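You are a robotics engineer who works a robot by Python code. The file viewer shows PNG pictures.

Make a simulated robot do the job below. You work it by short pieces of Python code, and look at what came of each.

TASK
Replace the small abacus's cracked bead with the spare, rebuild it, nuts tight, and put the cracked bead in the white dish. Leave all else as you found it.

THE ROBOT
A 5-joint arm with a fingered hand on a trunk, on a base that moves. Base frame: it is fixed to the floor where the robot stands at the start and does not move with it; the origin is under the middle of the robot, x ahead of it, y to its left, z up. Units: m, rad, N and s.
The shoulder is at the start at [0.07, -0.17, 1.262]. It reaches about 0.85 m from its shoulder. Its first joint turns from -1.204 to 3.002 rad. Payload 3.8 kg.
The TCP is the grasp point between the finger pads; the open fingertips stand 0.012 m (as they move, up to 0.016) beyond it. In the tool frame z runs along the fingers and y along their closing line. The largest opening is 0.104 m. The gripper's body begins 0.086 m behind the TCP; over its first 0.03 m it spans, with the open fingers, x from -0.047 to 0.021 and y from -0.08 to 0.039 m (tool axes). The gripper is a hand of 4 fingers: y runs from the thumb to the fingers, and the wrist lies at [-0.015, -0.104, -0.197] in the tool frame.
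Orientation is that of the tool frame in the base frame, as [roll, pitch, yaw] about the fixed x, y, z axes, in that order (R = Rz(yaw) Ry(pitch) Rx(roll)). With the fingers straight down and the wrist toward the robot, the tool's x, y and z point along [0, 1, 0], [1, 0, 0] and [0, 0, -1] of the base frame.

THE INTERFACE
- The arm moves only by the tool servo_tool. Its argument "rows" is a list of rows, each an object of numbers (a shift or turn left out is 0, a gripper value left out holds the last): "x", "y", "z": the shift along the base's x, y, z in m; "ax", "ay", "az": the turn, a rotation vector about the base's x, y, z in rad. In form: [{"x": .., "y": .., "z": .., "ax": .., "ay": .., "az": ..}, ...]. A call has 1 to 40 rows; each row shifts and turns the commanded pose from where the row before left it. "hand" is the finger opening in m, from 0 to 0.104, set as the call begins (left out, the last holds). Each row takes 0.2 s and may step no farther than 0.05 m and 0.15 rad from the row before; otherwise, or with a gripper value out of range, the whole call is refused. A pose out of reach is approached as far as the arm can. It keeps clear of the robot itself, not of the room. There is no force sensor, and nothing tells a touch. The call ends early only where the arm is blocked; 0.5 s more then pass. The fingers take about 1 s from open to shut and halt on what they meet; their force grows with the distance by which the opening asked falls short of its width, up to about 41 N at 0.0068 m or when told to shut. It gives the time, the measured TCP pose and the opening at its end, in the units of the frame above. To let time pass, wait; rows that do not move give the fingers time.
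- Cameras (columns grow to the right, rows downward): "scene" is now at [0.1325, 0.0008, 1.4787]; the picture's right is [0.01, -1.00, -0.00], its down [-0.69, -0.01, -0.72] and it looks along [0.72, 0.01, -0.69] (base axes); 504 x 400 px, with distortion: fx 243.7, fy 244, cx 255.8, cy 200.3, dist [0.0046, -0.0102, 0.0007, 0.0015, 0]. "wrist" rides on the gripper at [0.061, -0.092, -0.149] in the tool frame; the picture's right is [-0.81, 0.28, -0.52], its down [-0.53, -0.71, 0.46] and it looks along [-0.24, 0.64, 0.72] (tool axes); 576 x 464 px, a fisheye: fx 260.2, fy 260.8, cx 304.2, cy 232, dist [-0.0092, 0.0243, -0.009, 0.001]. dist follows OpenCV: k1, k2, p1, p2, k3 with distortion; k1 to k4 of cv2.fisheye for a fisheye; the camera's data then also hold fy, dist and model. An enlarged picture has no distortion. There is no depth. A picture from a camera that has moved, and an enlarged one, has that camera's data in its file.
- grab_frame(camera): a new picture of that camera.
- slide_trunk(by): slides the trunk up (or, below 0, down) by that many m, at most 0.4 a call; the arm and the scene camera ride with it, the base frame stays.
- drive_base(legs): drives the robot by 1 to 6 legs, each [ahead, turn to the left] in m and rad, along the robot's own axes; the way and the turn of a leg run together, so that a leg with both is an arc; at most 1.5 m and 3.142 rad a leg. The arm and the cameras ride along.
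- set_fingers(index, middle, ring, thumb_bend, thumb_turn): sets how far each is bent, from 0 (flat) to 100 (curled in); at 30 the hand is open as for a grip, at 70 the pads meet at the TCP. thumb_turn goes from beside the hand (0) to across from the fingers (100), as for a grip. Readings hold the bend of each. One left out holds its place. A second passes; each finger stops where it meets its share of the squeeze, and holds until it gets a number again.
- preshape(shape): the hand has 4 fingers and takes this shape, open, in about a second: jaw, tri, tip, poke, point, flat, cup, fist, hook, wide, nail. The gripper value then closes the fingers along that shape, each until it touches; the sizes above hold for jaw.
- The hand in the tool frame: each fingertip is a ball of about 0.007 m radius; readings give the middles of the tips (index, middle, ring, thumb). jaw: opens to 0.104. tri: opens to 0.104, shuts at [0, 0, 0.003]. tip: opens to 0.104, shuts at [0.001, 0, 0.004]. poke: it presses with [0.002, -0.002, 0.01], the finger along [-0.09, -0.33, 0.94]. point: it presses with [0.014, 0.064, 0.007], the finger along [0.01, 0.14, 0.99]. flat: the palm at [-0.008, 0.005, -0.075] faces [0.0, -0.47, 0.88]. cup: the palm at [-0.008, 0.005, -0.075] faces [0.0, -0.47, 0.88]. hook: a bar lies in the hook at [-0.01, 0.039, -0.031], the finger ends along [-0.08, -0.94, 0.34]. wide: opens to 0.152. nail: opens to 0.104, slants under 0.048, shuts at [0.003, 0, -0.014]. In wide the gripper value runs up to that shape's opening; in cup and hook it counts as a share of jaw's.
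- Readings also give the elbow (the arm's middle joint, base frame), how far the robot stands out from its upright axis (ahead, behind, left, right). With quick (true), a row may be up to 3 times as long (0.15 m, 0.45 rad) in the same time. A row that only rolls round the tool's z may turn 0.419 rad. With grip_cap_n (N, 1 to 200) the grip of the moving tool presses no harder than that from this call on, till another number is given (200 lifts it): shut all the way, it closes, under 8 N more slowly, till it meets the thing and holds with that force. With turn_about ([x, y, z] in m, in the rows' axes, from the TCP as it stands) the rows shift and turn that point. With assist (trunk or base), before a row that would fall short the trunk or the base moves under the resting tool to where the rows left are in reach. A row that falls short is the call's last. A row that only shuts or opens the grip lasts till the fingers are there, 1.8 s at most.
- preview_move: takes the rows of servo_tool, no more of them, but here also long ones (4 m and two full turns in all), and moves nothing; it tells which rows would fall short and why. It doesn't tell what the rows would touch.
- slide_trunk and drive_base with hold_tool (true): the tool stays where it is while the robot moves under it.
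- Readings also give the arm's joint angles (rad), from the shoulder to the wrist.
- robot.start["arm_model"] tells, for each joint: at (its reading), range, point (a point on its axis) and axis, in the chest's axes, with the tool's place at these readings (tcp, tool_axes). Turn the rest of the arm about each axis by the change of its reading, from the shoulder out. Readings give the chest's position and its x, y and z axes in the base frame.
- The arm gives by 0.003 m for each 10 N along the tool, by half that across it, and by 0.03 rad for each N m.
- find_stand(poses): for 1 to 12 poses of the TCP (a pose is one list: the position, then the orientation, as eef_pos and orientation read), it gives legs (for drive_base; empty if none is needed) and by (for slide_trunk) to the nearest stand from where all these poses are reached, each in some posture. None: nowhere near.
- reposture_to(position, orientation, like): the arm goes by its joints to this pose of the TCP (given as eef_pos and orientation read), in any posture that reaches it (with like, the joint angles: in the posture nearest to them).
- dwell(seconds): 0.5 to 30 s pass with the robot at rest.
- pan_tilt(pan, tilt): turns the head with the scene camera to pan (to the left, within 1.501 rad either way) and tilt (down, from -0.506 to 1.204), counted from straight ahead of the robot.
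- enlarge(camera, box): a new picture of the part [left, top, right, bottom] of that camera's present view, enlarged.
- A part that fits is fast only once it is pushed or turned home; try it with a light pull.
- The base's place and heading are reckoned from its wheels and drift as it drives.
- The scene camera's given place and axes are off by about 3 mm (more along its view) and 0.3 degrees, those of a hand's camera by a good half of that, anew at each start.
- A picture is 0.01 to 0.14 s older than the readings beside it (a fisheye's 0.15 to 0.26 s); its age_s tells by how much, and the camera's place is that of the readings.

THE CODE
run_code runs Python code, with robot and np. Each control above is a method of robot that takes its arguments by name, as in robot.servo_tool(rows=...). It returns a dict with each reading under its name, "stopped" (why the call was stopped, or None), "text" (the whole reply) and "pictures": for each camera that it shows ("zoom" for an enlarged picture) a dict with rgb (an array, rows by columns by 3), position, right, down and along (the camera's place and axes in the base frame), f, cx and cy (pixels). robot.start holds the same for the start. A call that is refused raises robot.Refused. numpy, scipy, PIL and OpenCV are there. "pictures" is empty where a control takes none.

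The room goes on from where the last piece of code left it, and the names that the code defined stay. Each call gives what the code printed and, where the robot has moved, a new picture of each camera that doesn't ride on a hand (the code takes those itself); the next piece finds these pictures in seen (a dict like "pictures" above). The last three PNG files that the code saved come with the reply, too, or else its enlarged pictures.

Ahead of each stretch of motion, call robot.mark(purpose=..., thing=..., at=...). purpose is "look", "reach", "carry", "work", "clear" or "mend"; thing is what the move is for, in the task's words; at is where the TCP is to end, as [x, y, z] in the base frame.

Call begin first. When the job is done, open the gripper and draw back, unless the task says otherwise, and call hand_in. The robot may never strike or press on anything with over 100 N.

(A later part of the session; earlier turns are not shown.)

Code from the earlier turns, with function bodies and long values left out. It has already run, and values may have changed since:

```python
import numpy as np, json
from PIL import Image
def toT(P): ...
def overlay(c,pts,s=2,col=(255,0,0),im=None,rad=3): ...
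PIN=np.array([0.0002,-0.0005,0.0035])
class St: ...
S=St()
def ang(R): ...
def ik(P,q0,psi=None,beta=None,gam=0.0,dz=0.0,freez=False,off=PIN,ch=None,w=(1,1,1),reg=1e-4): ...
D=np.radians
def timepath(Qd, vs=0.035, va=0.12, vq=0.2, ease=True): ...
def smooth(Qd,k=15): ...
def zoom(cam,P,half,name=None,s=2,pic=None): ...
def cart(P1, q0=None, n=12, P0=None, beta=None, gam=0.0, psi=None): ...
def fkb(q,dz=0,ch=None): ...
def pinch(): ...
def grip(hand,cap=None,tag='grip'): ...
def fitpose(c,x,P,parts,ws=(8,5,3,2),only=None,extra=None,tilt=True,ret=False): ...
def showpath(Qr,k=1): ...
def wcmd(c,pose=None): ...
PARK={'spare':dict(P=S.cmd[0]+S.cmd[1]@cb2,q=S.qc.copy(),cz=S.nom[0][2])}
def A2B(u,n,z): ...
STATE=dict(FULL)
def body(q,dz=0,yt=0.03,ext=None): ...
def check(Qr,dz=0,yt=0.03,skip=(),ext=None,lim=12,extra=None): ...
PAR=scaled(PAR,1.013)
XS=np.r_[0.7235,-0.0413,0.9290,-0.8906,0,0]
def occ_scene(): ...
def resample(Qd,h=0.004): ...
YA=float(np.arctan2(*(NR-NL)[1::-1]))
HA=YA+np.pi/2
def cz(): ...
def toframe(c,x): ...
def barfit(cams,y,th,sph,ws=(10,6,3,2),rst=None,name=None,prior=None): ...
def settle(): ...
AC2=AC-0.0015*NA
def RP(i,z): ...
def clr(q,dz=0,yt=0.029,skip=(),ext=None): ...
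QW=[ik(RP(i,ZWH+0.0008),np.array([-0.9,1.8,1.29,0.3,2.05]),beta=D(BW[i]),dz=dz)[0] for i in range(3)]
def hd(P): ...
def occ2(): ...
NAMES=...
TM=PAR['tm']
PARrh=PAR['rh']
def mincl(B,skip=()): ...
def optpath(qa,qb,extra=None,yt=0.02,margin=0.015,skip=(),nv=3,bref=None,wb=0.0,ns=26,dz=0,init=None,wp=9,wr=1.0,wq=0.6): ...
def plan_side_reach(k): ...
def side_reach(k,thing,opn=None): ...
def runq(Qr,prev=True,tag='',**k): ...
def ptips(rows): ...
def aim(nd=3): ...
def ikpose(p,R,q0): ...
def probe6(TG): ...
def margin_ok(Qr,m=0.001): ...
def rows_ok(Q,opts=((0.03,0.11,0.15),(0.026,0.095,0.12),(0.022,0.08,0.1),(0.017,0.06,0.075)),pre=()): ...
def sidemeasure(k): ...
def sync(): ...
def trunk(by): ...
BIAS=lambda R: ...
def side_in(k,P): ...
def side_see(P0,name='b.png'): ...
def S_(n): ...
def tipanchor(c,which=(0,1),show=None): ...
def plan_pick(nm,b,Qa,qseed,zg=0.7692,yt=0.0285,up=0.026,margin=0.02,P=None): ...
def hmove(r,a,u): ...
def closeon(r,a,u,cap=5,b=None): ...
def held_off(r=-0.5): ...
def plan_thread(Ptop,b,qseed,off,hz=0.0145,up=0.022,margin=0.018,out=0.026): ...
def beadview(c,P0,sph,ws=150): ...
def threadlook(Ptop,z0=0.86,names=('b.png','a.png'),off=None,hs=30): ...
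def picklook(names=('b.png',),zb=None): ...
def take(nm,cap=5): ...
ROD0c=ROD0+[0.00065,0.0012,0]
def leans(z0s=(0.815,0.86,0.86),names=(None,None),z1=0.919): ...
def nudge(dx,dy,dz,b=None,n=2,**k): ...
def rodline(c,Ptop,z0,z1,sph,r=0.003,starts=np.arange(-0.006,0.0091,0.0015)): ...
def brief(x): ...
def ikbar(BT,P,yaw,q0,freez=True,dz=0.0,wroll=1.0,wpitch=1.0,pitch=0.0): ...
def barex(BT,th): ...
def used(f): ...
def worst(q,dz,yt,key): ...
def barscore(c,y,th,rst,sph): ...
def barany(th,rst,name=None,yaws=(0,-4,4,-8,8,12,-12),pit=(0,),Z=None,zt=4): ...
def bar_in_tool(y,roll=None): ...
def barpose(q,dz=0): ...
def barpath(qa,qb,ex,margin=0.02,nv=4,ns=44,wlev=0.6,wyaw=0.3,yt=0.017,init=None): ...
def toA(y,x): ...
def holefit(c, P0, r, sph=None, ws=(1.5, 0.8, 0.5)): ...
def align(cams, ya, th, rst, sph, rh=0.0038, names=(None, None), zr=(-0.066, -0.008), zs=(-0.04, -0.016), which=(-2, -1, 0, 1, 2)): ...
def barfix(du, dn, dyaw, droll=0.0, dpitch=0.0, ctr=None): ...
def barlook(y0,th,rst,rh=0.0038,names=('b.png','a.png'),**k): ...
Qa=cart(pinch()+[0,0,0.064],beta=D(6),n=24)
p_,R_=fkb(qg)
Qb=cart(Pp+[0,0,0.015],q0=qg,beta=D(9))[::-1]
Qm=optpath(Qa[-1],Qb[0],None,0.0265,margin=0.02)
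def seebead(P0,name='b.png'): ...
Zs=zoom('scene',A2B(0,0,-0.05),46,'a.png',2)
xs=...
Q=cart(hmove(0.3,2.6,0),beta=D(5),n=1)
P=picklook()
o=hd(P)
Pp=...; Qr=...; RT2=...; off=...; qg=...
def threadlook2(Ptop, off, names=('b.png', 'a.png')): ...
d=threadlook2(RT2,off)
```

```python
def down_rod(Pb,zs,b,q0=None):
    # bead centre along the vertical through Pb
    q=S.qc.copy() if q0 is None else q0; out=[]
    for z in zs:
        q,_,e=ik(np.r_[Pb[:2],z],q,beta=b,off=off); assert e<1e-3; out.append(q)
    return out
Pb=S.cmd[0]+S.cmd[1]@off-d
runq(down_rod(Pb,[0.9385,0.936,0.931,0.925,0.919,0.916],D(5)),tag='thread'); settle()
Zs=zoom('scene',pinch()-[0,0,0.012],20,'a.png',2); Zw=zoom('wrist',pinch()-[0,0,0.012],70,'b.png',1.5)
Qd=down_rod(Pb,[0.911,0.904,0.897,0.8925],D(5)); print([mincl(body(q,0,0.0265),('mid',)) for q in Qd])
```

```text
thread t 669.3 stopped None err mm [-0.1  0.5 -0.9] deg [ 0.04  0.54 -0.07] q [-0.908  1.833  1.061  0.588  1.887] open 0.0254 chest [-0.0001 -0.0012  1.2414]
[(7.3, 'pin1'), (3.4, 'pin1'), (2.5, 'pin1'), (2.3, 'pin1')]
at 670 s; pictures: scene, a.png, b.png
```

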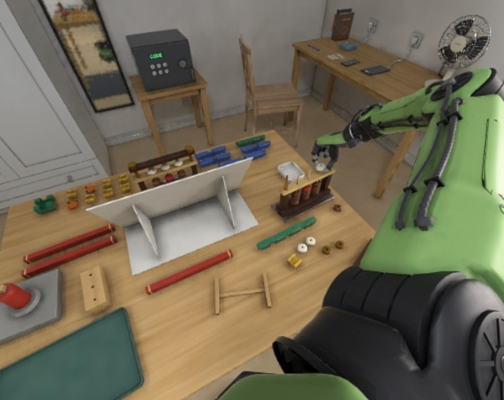

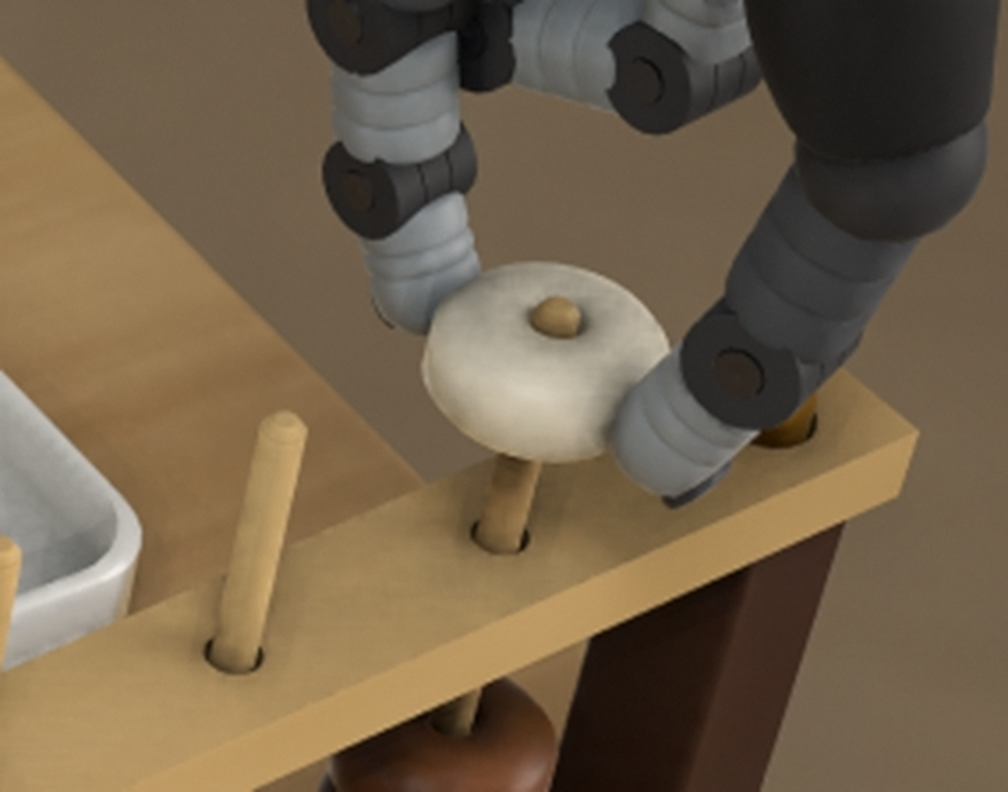

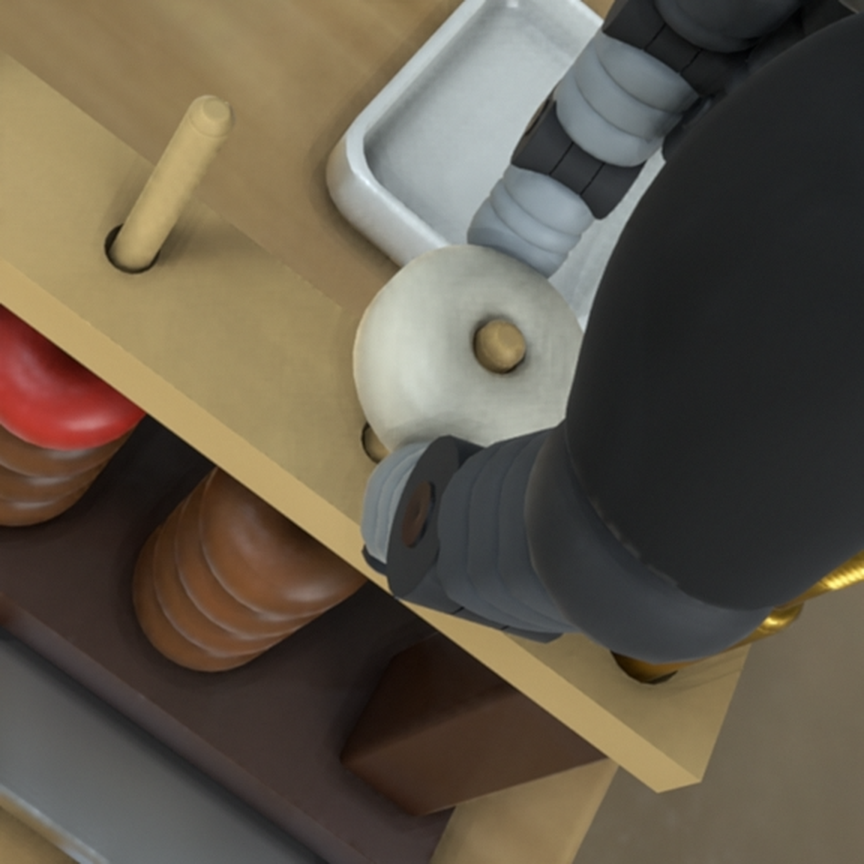

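```python
WB_={}
def finish_white(nm,Pb,b,z=0.893):
    zc=(S.cmd[0]+S.cmd[1]@off)[2]
    runq(down_rod(Pb,[zc-0.005,zc-0.012,zc-0.019,z],b),tag='seat')
    robot.mark(purpose='clear',thing=NAMES[nm],at=(pinch()+[0,0,0.05]).tolist())
    grip(0.039); STATE[nm]=1; WB_[nm]=Pb.copy()
def goto_white(nm,b,b0,shift=(0,0,0),stop=0.012):
    Qa=cart(pinch()+[0,0,0.050],beta=b0,n=20)
    Pg=PARK[nm]['pin']+shift; Pg[2]=0.7693; qg,_,e=ik(Pg+[0,0,stop],PARK[nm]['q'],beta=b+D(2)); assert e<1e-3
    Qb=cart(Pg+[0,0,0.032],q0=qg,beta=b+D(6))[::-1]
    Qm=optpath(Qa[-1],Qb[0],None,0.0265,margin=0.02)
    Q=smooth(resample(np.r_[Qa,Qm,Qb]),6); Qr=rows_ok(Q,opts=((0.024,0.11,0.15),(0.02,0.08,0.1))); check(Q[::2],yt=0.0265,lim=12)
    robot.mark(purpose='reach',thing=NAMES[nm],at=Pg.tolist())
    runq(Qr,tag='over '+nm); settle(); return seebead(Pg-[0,0,0.0007])
finish_white('w2',Pb,D(5))
P=goto_white('w1',D(8),D(5),shift=(0.0010,0.0018,0),stop=0.016)
Zs=zoom('scene',A2B(0,0,-0.05),46,'a.png',2)
```

```text
seat t 671.1 stopped None err mm [-0.  -0.5 -0.7] deg [0.1  0.21 0.05] q [-0.929  1.817  1.14   0.407  1.998] open 0.0256 chest [ 0.0008 -0.0011  1.2406]
grip t 672.6 stopped None err mm [-0.   0.2 -0.6] deg [0.23 0.24 0.39] q [-0.927  1.819  1.138  0.412  2.   ] open 0.0369 chest [ 0.0011 -0.001   1.2406]
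[[0.0003, 0.0268, 0.0033], [0.0003, -0.0268, 0.0026]] [54.0, 93.0, 95.0, 56.0, 100.0]
rows 16
clearance {'mid': (7.8, 0), 'rod2': (3.7, 0), 'white2': (1.5, 0), 'pin1': (2.3, 0), 'ob0': (10.7, 144), 'p_w1': (4.9, 144)} of 145
over w1 t 676.3 stopped None err mm [-0.1 -0.5  0.8] deg [-0.21  0.39 -0.08] q [-1.007  1.585  1.522  0.426  1.349] open 0.0369 chest [ 0.0011 -0.001   1.2411]
bead pts 47 size -0.011 from pinch (right,along,up) [  0.5  -0.3 -16.7]
at 677 s; pictures: scene, b.png, a.png
```

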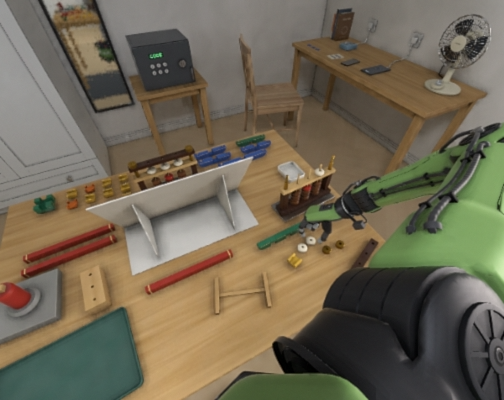

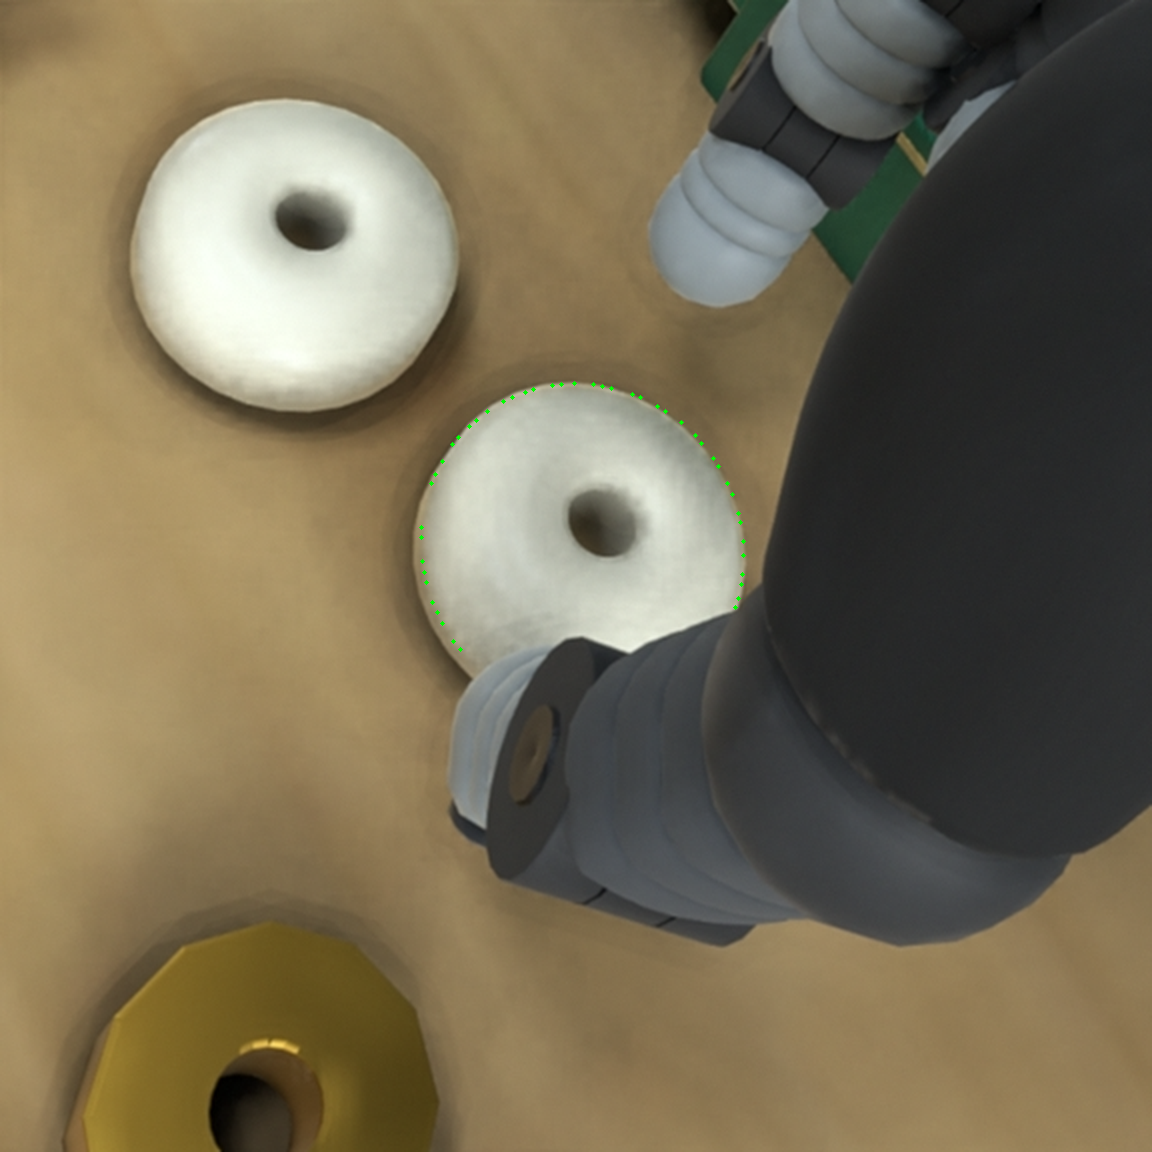

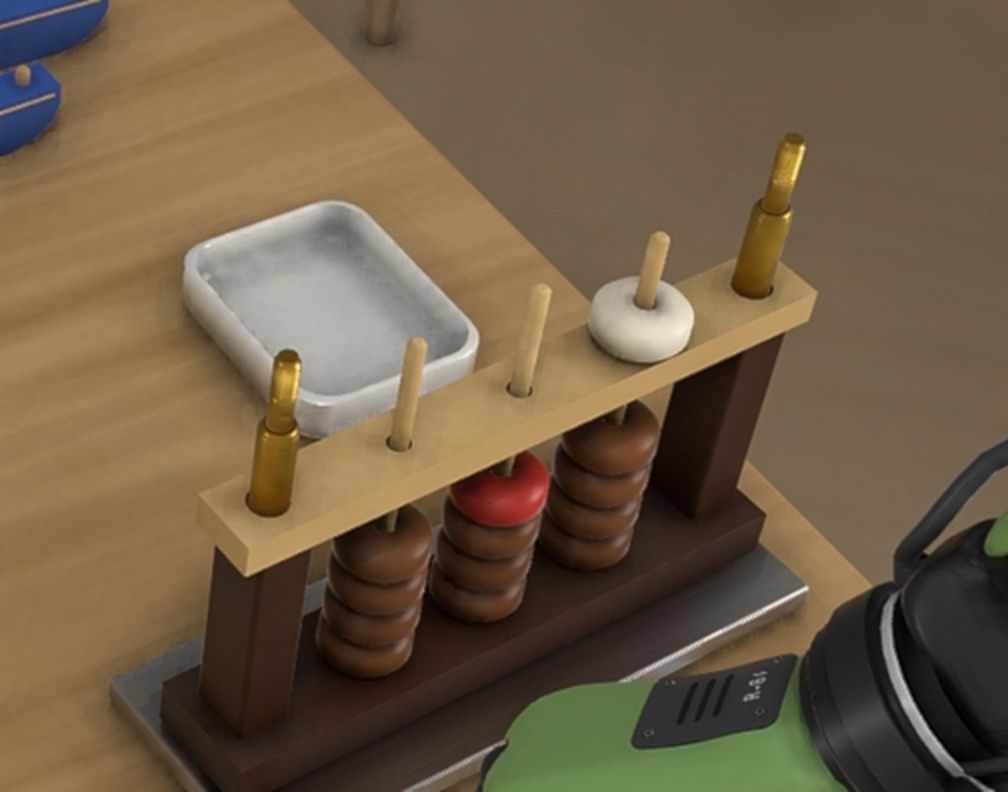

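```python
def take_white(nm,P,b,i,corr):
    global off,Qr,Pp,qg,RT
    Q=cart(np.r_[P[:2],0.7693],beta=b); runq(timepath(Q,vs=0.009),tag='down')
    off=take(nm); RT=RP(i,0.9263)+(ROD0c-RP(0,0.9263))+corr
    Qr,Pp,qg=plan_thread(RT,b,QW[i],off,hz=0.0135)
take_white('w1',P,D(8),1,np.array([0.0008,-0.0012,0]))
```

```text
down t 677.8 stopped None err mm [-0.7  0.3 -0.4] deg [ 0.05  0.52 -0.07] q [-0.974  1.494  1.595  0.223  1.403] open 0.0369 chest [ 0.0005 -0.0006  1.2418]
grip t 678.9 stopped None err mm [-0.7  0.1 -0.3] deg [ 0.07  0.44 -0.08] q [-0.974  1.494  1.595  0.223  1.401] open 0.025 chest [ 0.0003 -0.0008  1.2418]
[[0.0002, 0.0178, 0.0048], [0.0006, -0.0227, 0.0036]] [61.0, 95.0, 97.0, 59.0, 100.0]
bead pts 31 size 0.014 from pinch (right,along,up) [ 0.6 -1.4 -0.5]
off [-0.5 -1.9  3.9] tips [ 0.0178 -0.0227]
rows 13
[-0.083 -0.144  0.774] [26.  9.  0.] [-0.98  1.52  1.57  0.28  1.38]
[-0.073 -0.127  0.813] [38. 13. -1.] [-0.99  1.64  1.41  0.62  1.37]
[-0.043 -0.081  0.874] [38. 14. -5.] [-0.89  1.7   1.22  0.86  1.47]
[-0.017 -0.035  0.938] [36. 14. -5.] [-0.83  1.79  1.07  0.98  1.6 ]
[0.002 0.004 0.94 ] [26.  8. -0.] [-0.87  1.88  1.07  0.78  1.76]
[0.002 0.004 0.94 ] [26.  8. -0.] [-0.87  1.88  1.07  0.78  1.76]
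clearance {'rod1': (9.0, 121), 'ob0': (8.7, 0), 'table': (0.8, 0), 'p_nutL': (11.3, 0), 'p_w0': (9.3, 0)} of 122
at 679 s; pictures: scene, b.png
```

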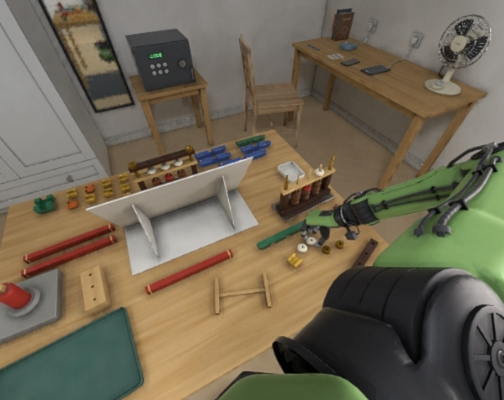

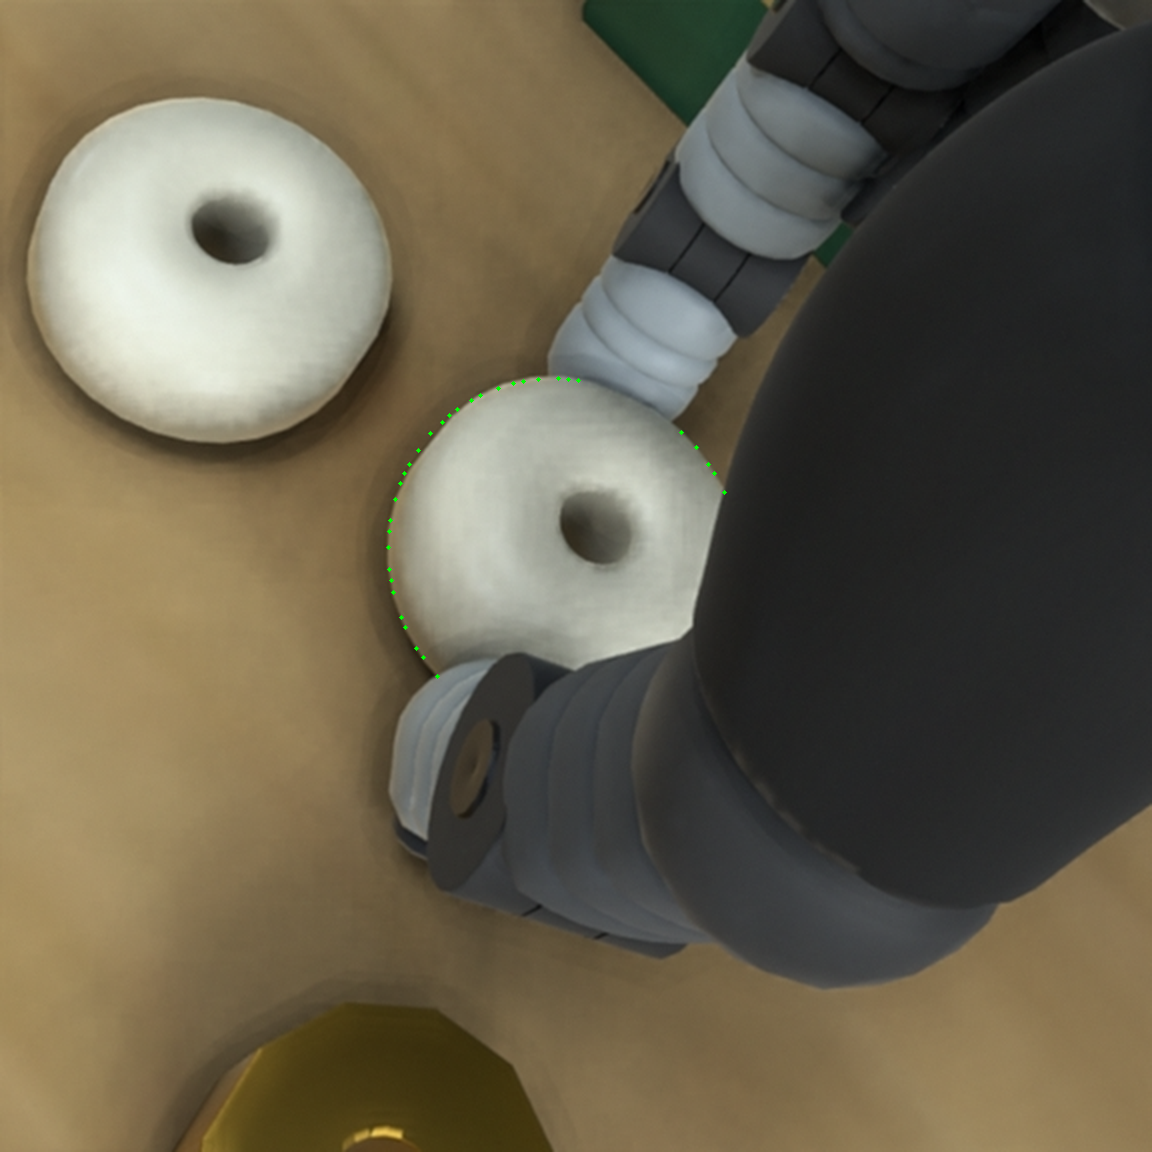

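```python
robot.mark(purpose='carry',thing=NAMES['w1'],at=np.r_[Pp[:2],0.893].tolist())
runq(Qr,tag='over rod'); settle()
d=threadlook2(RT,off)
```

```text
over rod t 682.3 stopped None err mm [ 0.4 -0.2 -1.3] deg [ 0.02  0.27 -0.02] q [-0.874  1.881  1.072  0.787  1.759] open 0.0252 chest [ 0.001  -0.0005  1.242 ]
bead 37 pts size +0.001 shift [-0.1  0.1  0. ]; rod 24 pts off -0.4 at z 0.893 lean 0.03 r 2.57; bead-rod 0.28 along [ 0.66 -0.75]
bead 45 pts size -0.000 shift [-2.4 -4.7 -2.1]; rod 91 pts off 4.3 at z 0.900 lean 0.01 r 2.99; bead-rod 0.73 along [-0.14 -0.99]
bead from rod, base mm [-0.36 -0.69]
at 683 s; pictures: scene, b.png, a.png
```

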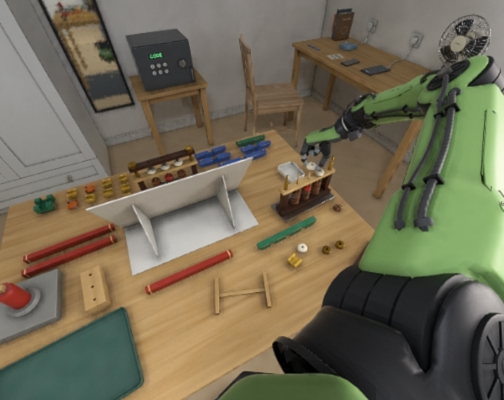

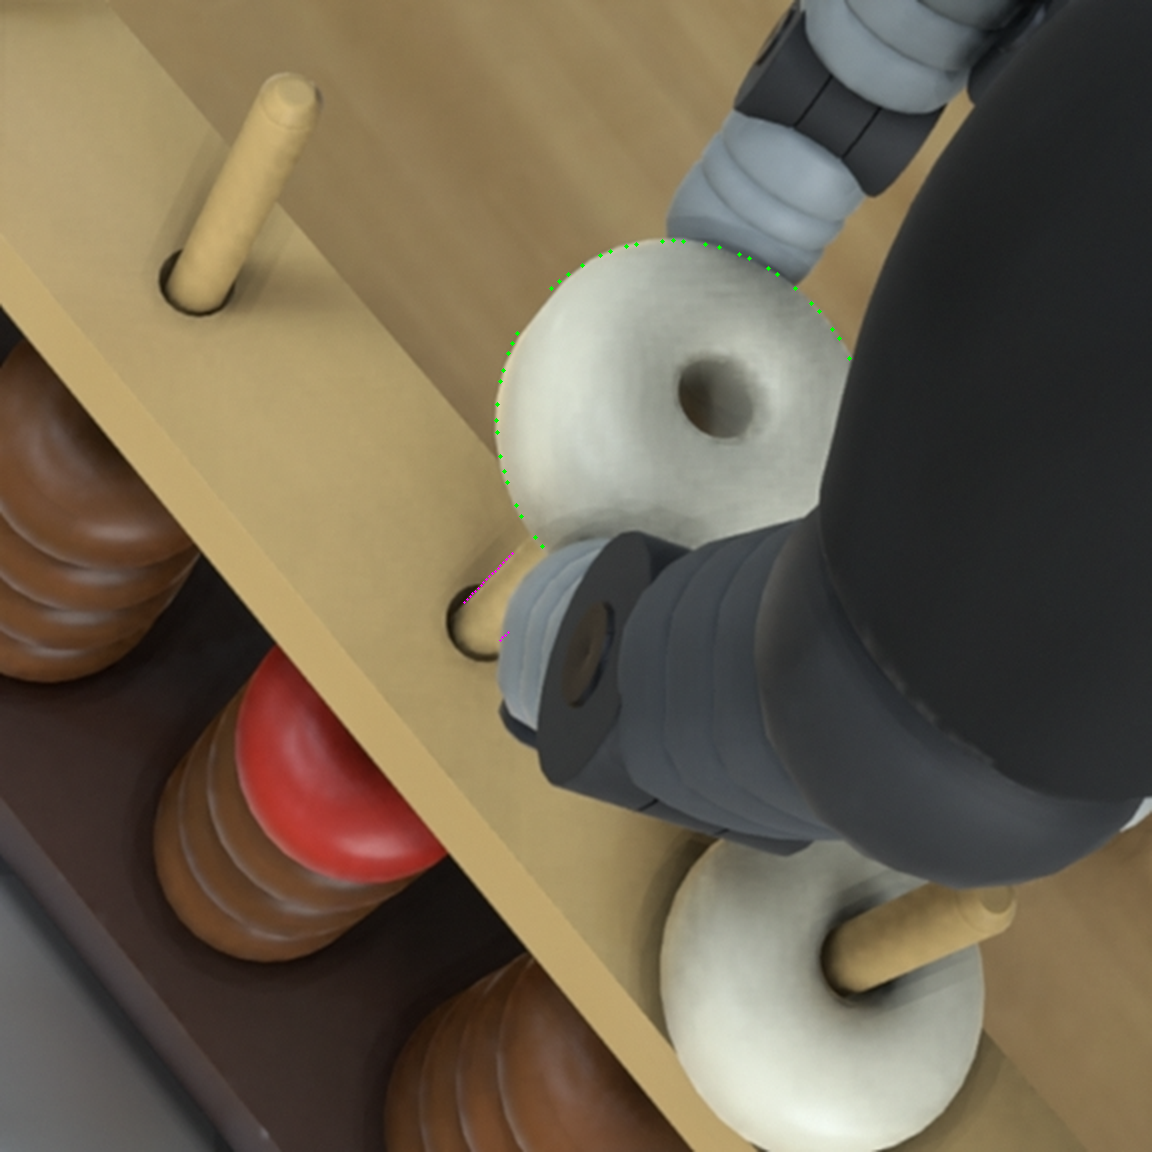

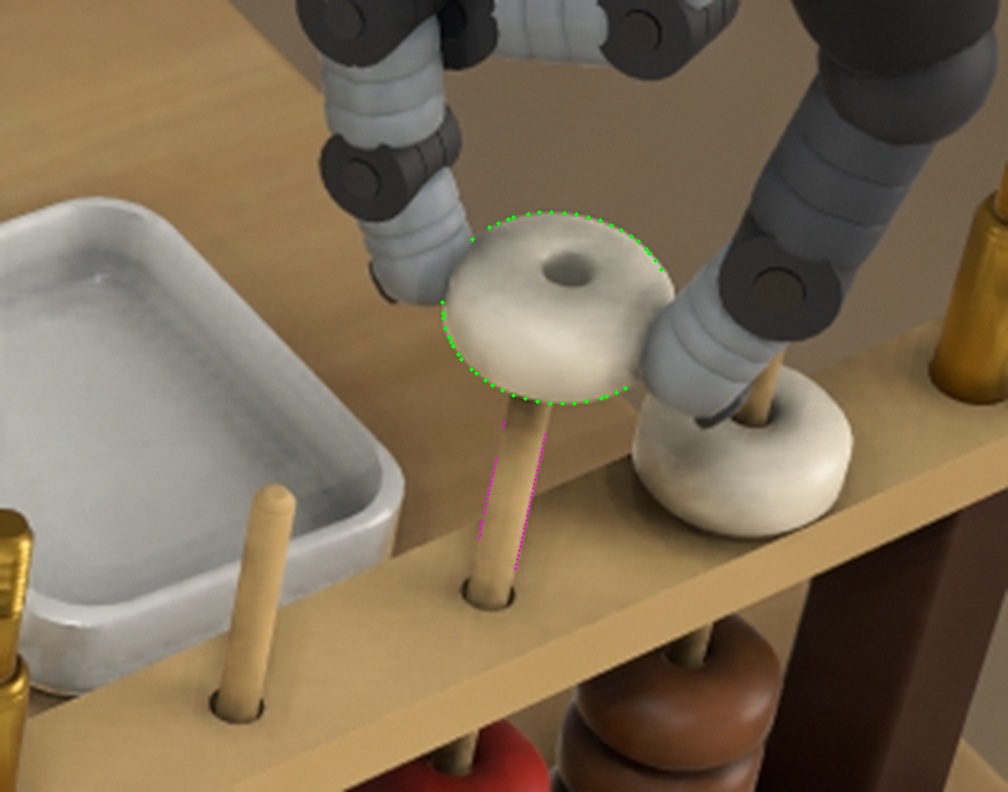

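```python
Pb=S.cmd[0]+S.cmd[1]@off-np.array([-0.0007,-0.0006,0])
runq(down_rod(Pb,[0.9375,0.932,0.925,0.919,0.916],D(8)),tag='thread'); settle()
Zs=zoom('scene',pinch()-[0,0,0.012],20,'a.png',2)
Qd=down_rod(Pb,[0.911,0.904,0.897,0.8925],D(8)); print([mincl(body(q,0,0.0265),('mid',)) for q in Qd])
```

```text
thread t 684.3 stopped None err mm [-0.5  0.9  0.4] deg [0.16 0.4  0.18] q [-0.881  1.854  1.152  0.616  1.848] open 0.0252 chest [ 0.001  -0.      1.2419]
[(13.1, 'rod1'), (11.1, 'rod1'), (6.5, 'rod1'), (4.7, 'rod1')]
at 685 s; pictures: scene, a.png
```

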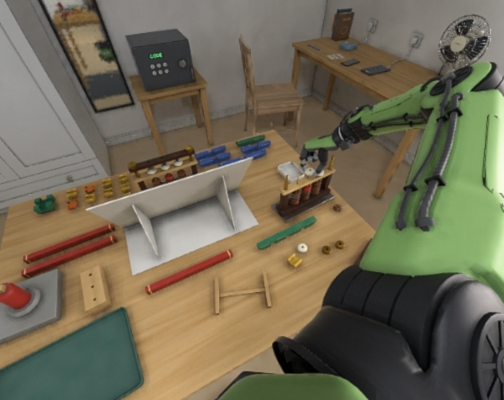

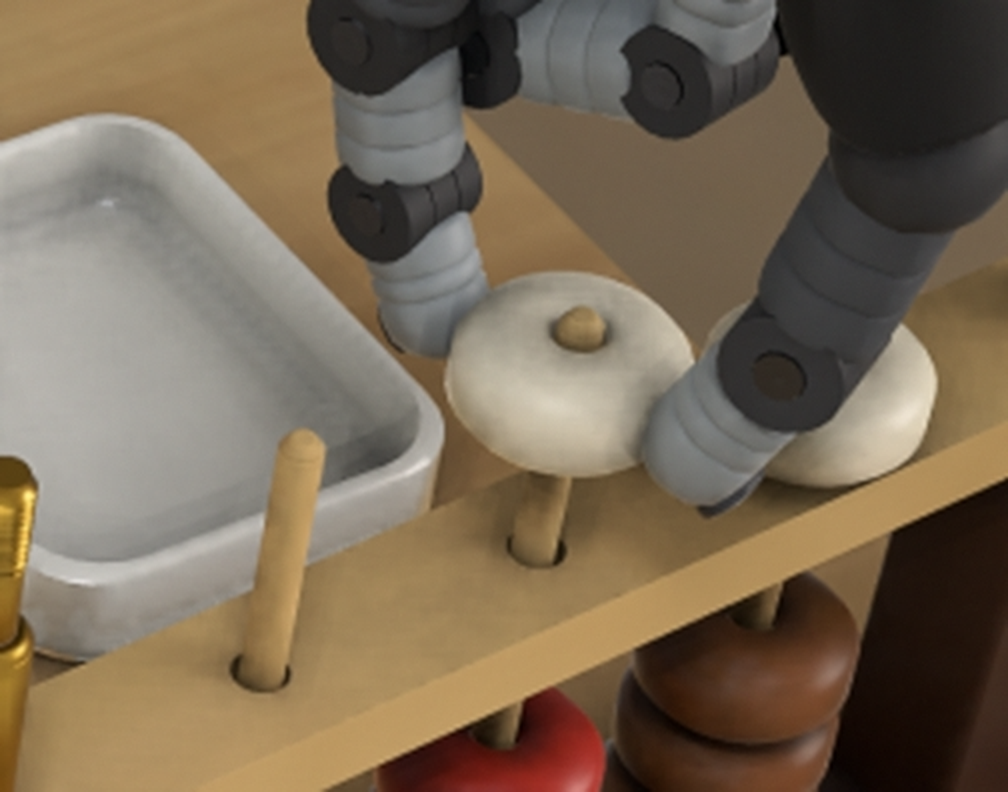

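```python
finish_white('w1',Pb,D(8))
P=goto_white('w0',D(9),D(8),shift=(0.0008,0.0012,0),stop=0.016)
Zs=zoom('scene',A2B(0,0,-0.05),46,'a.png',2)
```

```text
seat t 686.1 stopped None err mm [-0.2  1.5 -1.6] deg [0.06 0.36 0.04] q [-0.897  1.829  1.236  0.422  1.96 ] open 0.0252 chest [ 0.001  -0.      1.2419]
grip t 687.6 stopped None err mm [-0.1  1.5 -1.4] deg [0.06 0.36 0.04] q [-0.897  1.829  1.236  0.422  1.96 ] open 0.0366 chest [ 0.001  -0.      1.2419]
[[-0.0009, 0.0255, 0.0038], [-0.0002, -0.0282, 0.0037]] [54.0, 93.0, 95.0, 55.0, 100.0]
rows 17
clearance {'mid': (6.6, 0), 'rod1': (4.8, 0), 'white1': (0.1, 0), 'rod2': (5.6, 0), 'p_w0': (5.2, 146)} of 147
over w0 t 691.4 stopped None err mm [-2.   0.7 -1.4] deg [ 0.11  0.27 -0.03] q [-1.014  1.599  1.646  0.339  1.332] open 0.0366 chest [ 0.0004 -0.0007  1.242 ]
bead pts 41 size 0.008 from pinch (right,along,up) [  2.5  -0.4 -16.7]
at 692 s; pictures: scene, b.png, a.png
```

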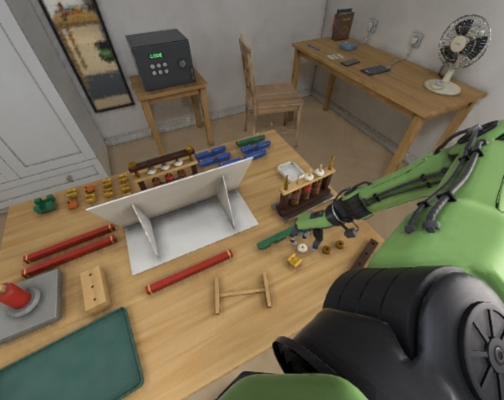

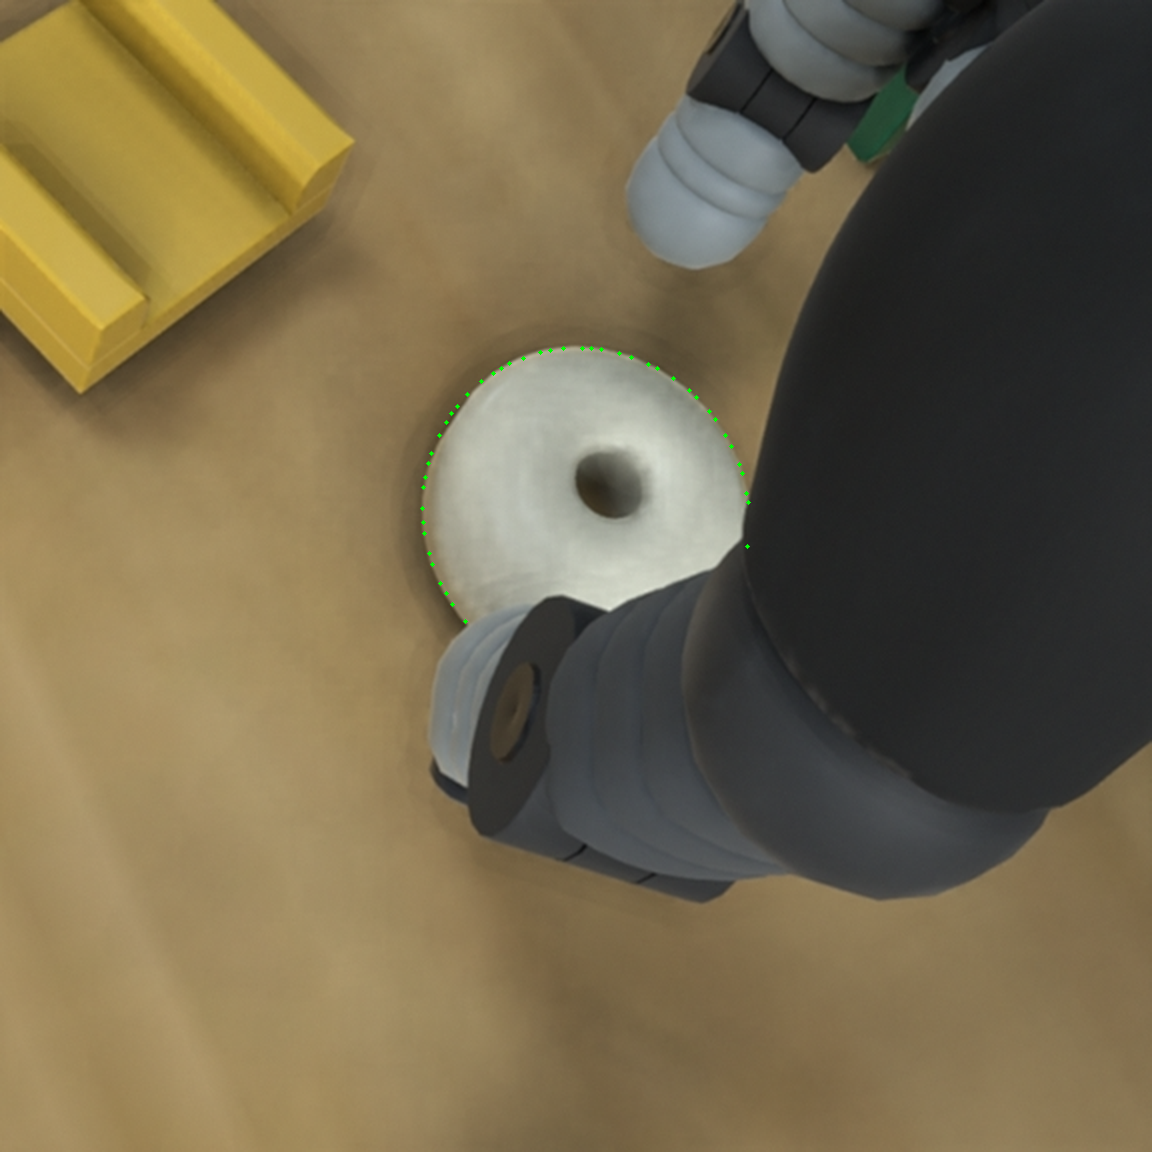

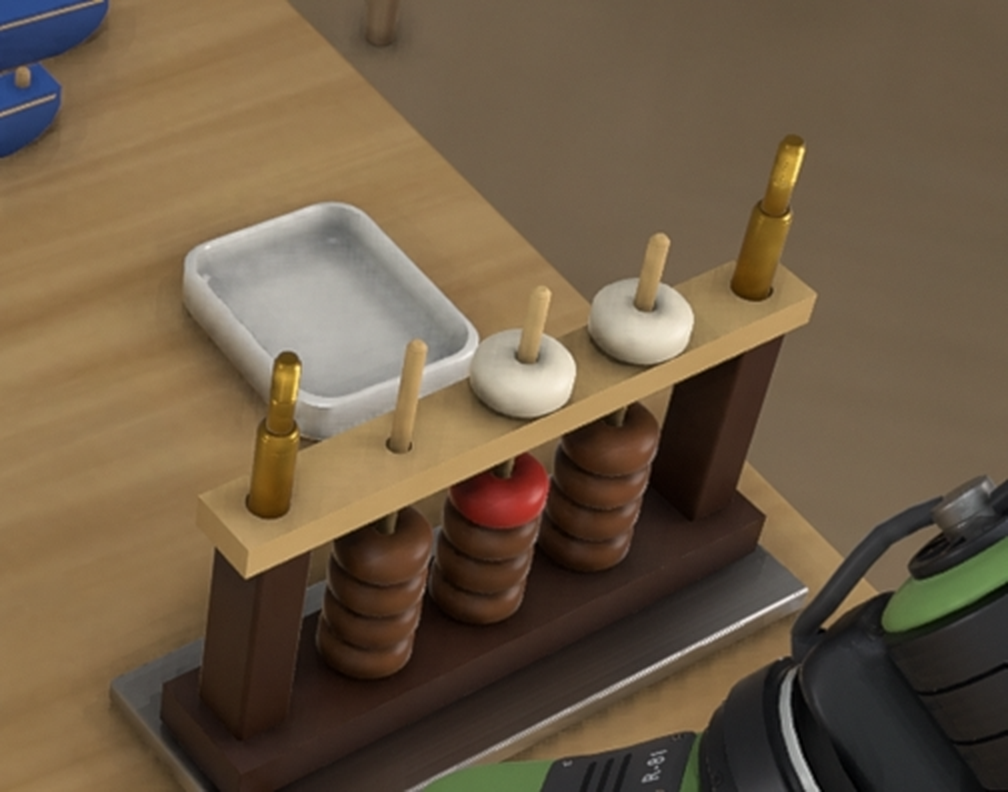

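```python
take_white('w0',P,D(9),0,np.array([0.0005,-0.0003,0]))
assert abs(off[0])<0.0025 and 0.038<S.tips[0,1]-S.tips[3,1]<0.045
robot.mark(purpose='carry',thing=NAMES['w0'],at=np.r_[Pp[:2],0.893].tolist())
runq(Qr,tag='over rod'); settle()
d=threadlook2(RT,off)
```

```text
down t 692.9 stopped None err mm [-0.8 -0.2 -0.2] deg [0.01 0.45 0.06] q [-0.976  1.489  1.719  0.105  1.417] open 0.0366 chest [ 0.0012 -0.0002  1.2399]
grip t 694.2 stopped None err mm [-0.7 -0.5 -0.2] deg [-0.04  0.35  0.17] q [-0.976  1.489  1.719  0.105  1.415] open 0.0232 chest [ 0.0011 -0.0004  1.24  ]
[[0.0003, 0.0183, 0.0039], [0.0007, -0.0226, 0.0026]] [60.0, 96.0, 98.0, 59.0, 100.0]
bead pts 30 size 0.016 from pinch (right,along,up) [-2.  -1.9 -0.5]
off [ 2.1 -2.4  4.3] tips [ 0.0183 -0.0226]
rows 13
[-0.12  -0.151  0.773] [25. 10.  0.] [-0.98  1.51  1.7   0.16  1.4 ]
[-0.115 -0.14   0.804] [41. 14. -1.] [-1.01  1.66  1.55  0.52  1.35]
[-0.083 -0.09   0.869] [42. 16. -6.] [-0.9   1.72  1.33  0.83  1.45]
[-0.052 -0.041  0.935] [41. 15. -6.] [-0.82  1.8   1.16  0.98  1.57]
[-0.042  0.006  0.94 ] [32.  9. -0.] [-0.86  1.93  1.18  0.77  1.72]
[-0.042  0.006  0.94 ] [32.  9. -0.] [-0.86  1.93  1.18  0.77  1.72]
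clearance {'rod0': (8.1, 135), 'ob0': (14.5, 0), 'table': (0.8, 0)} of 136
over rod t 697.8 stopped None err mm [-0.9  0.2 -0.2] deg [0.37 0.48 0.52] q [-0.86   1.925  1.169  0.787  1.721] open 0.0216 chest [ 0.0011 -0.001   1.2398]
bead 40 pts size +0.004 shift [ 0.  -0.4 -0.2]; rod 27 pts off 0.8 at z 0.892 lean -0.08 r 2.83; bead-rod -0.51 along [ 0.78 -0.63]
bead 43 pts size +0.000 shift [-2.  -4.5 -1.9]; rod 108 pts off 4.4 at z 0.901 lean 0.02 r 3.01; bead-rod 0.20 along [-0.09 -1.  ]
bead from rod, base mm [-0.77 -0.14]
at 698 s; pictures: scene, b.png, a.png
```

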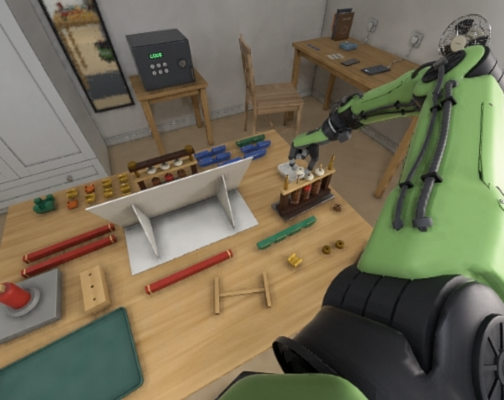

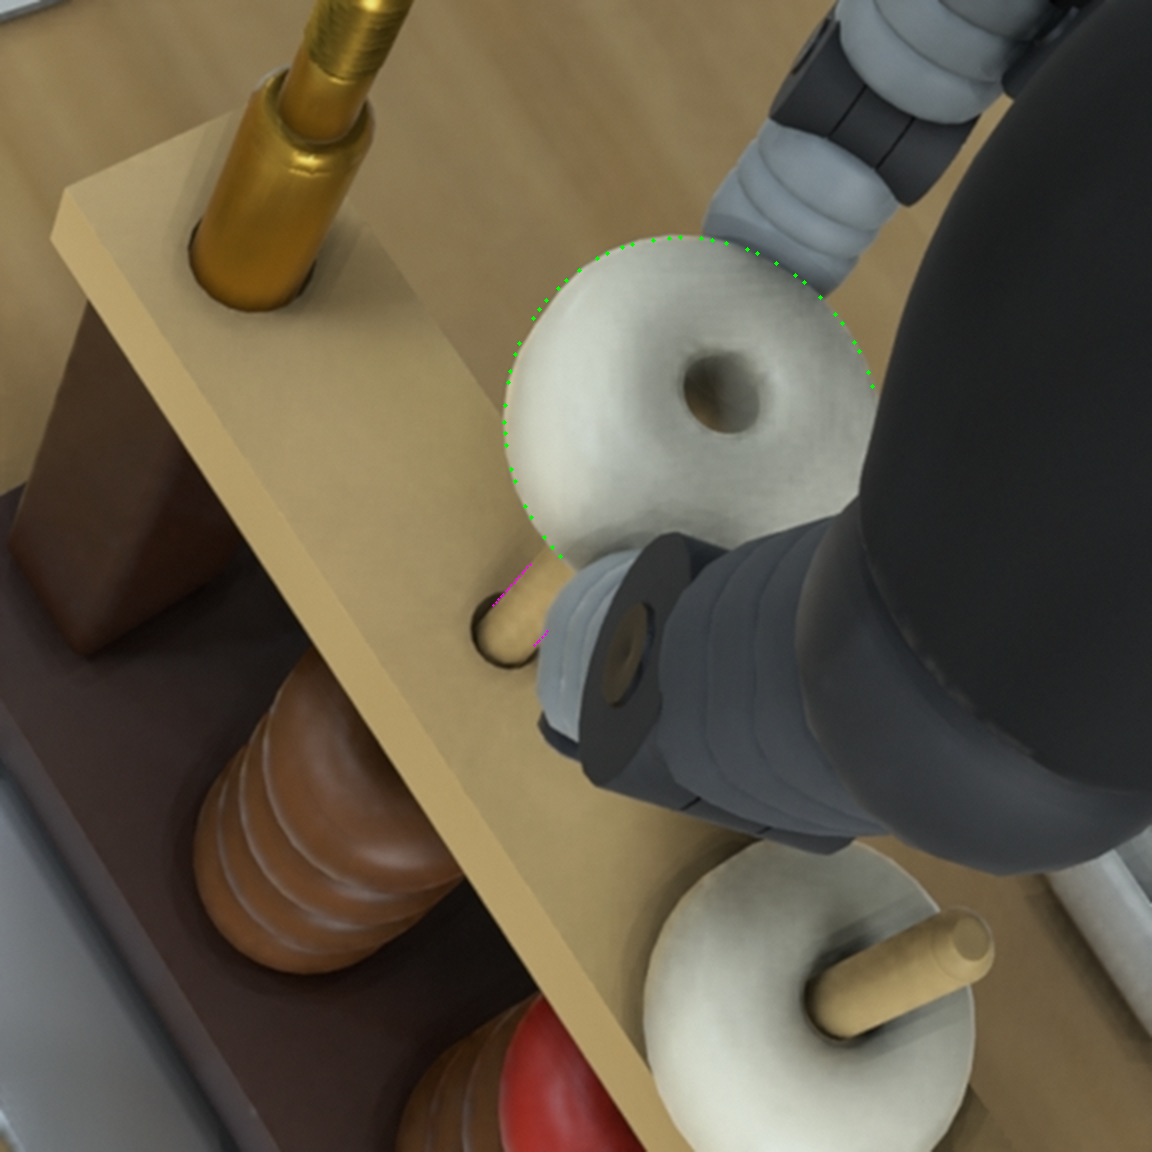

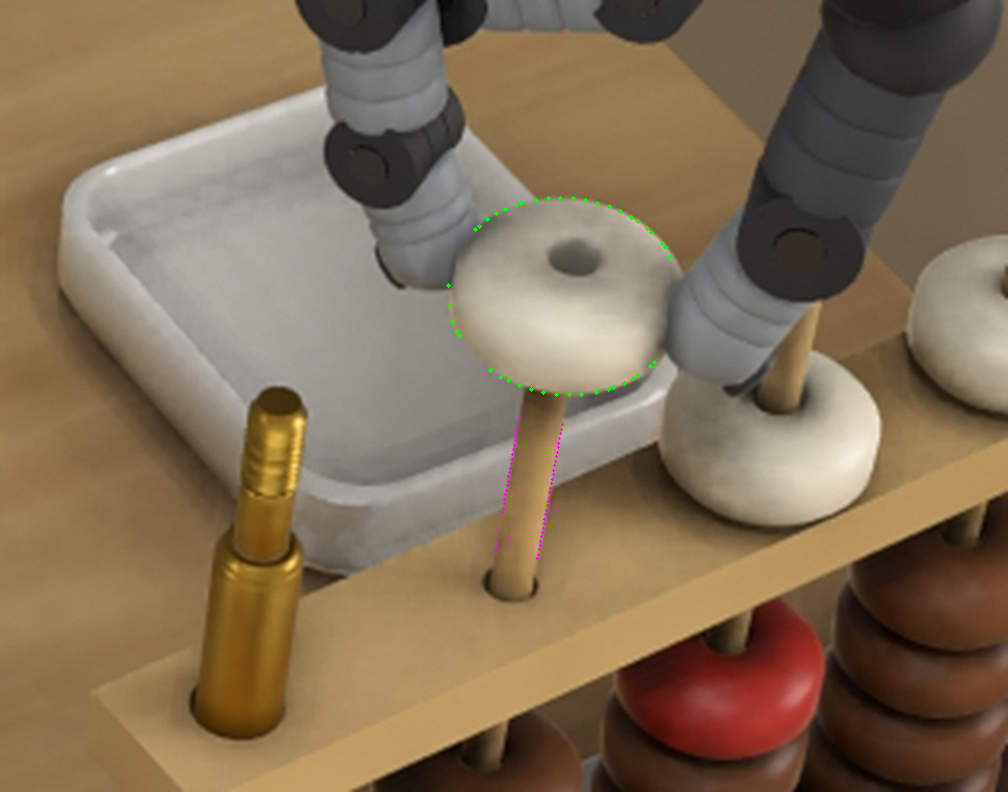

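```python
Pb=S.cmd[0]+S.cmd[1]@off-d
runq(down_rod(Pb,[0.9375,0.932,0.925,0.919,0.916],D(9)),tag='thread'); settle()
Zs=zoom('scene',pinch()-[0,0,0.012],20,'a.png',2)
Qd=down_rod(Pb,[0.911,0.904,0.897,0.8925],D(9)); print([mincl(body(q,0,0.0265),('mid',)) for q in Qd])
pt=PARK['top']; TT=PAR['tt']; print(PARrh,toT(pt['P']),np.degrees(pt['yaw']-YA))
for c_ in (1.24,1.26,1.275,1.2867,1.30):
    q,_,e=ik(np.r_[pt['P'][:2],0.7688],pt['q'],psi=pt['yaw']+np.pi/2,dz=c_-cz()); b=ang(fkb(q)[1])[1]
    q2,dz2,e2=ik(np.r_[AC2[:2],0.9615],np.array([-0.857,1.786,1.2,0.486,2.1]),psi=HA+D(0.3),beta=b,freez=True)
    print(c_,'pick',q.round(2),round(e,4),np.degrees(b).round(1),clr(q,c_-cz(),0.0265),'| place',q2.round(2),'cz for hover',round(cz()+dz2,4),clr(q2,dz2-0.038,0.018),clr(q2,dz2-0.038,0.026))
```

```text
thread t 699.7 stopped None err mm [-0.8 -0.1 -0.3] deg [0.28 0.11 0.09] q [-0.864  1.881  1.257  0.593  1.805] open 0.0216 chest [ 0.0001 -0.0008  1.2416]
[(12.9, 'rod0'), (12.8, 'rod0'), (9.0, 'rod1'), (5.6, 'rod1')]
0.0034064701106695564 [-0.0097 -0.2869  0.7665] 17.6855251219669
1.24 pick [-1.07  1.28  1.11  0.98  1.46] 0.0 30.3 {'table': 0.1, 'p_top': 6.2, 'p_nutR': 25.6} | place [-0.75  1.76  1.03  0.85  2.24] cz for hover 1.2329 {'rod1': 8.2, 'rod2': 12.5, 'white1': 16.9} {'rod2': 12.5, 'rod1': 16.1, 'white1': 19.1}
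1.26 pick [-1.07  1.25  1.16  0.86  1.38] 0.0 25.0 {'table': 0.2, 'p_top': 6.2, 'p_nutR': 26.3} | place [-0.79  1.76  1.1   0.71  2.18] cz for hover 1.2616 {'rod1': 8.2, 'rod2': 16.7, 'white1': 16.9} {'rod1': 16.1, 'rod2': 16.7, 'white1': 19.2}
1.275 pick [-1.06  1.23  1.21  0.75  1.32] 0.0 20.7 {'table': 0.2, 'p_top': 6.2, 'p_nutR': 26.9} | place [-0.83  1.77  1.15  0.6   2.13] cz for hover 1.2814 {'rod1': 8.2, 'white1': 17.0, 'rod2': 20.1} {'rod1': 16.1, 'white1': 19.2, 'rod2': 20.1}
1.2867 pick [-1.06  1.21  1.24  0.67  1.26] 0.0 17.1 {'table': 0.2, 'p_top': 6.2, 'p_nutR': 27.3} | place [-0.85  1.78  1.19  0.51  2.1 ] cz for hover 1.2958 {'rod1': 8.2, 'white1': 17.0, 'rod2': 22.8} {'rod1': 16.1, 'white1': 19.2, 'rod2': 22.8}
1.3 pick [-1.05  1.18  1.28  0.57  1.19] 0.0 12.8 {'table': 0.2, 'p_top': 6.2, 'p_nutR': 27.8} | place [-0.88  1.79  1.24  0.4   2.07] cz for hover 1.3108 {'rod1': 8.2, 'white1': 17.0, 'rod2': 26.0} {'rod1': 16.1, 'white1': 19.2, 'rod2': 26.0}
at 700 s; pictures: scene, a.png
```

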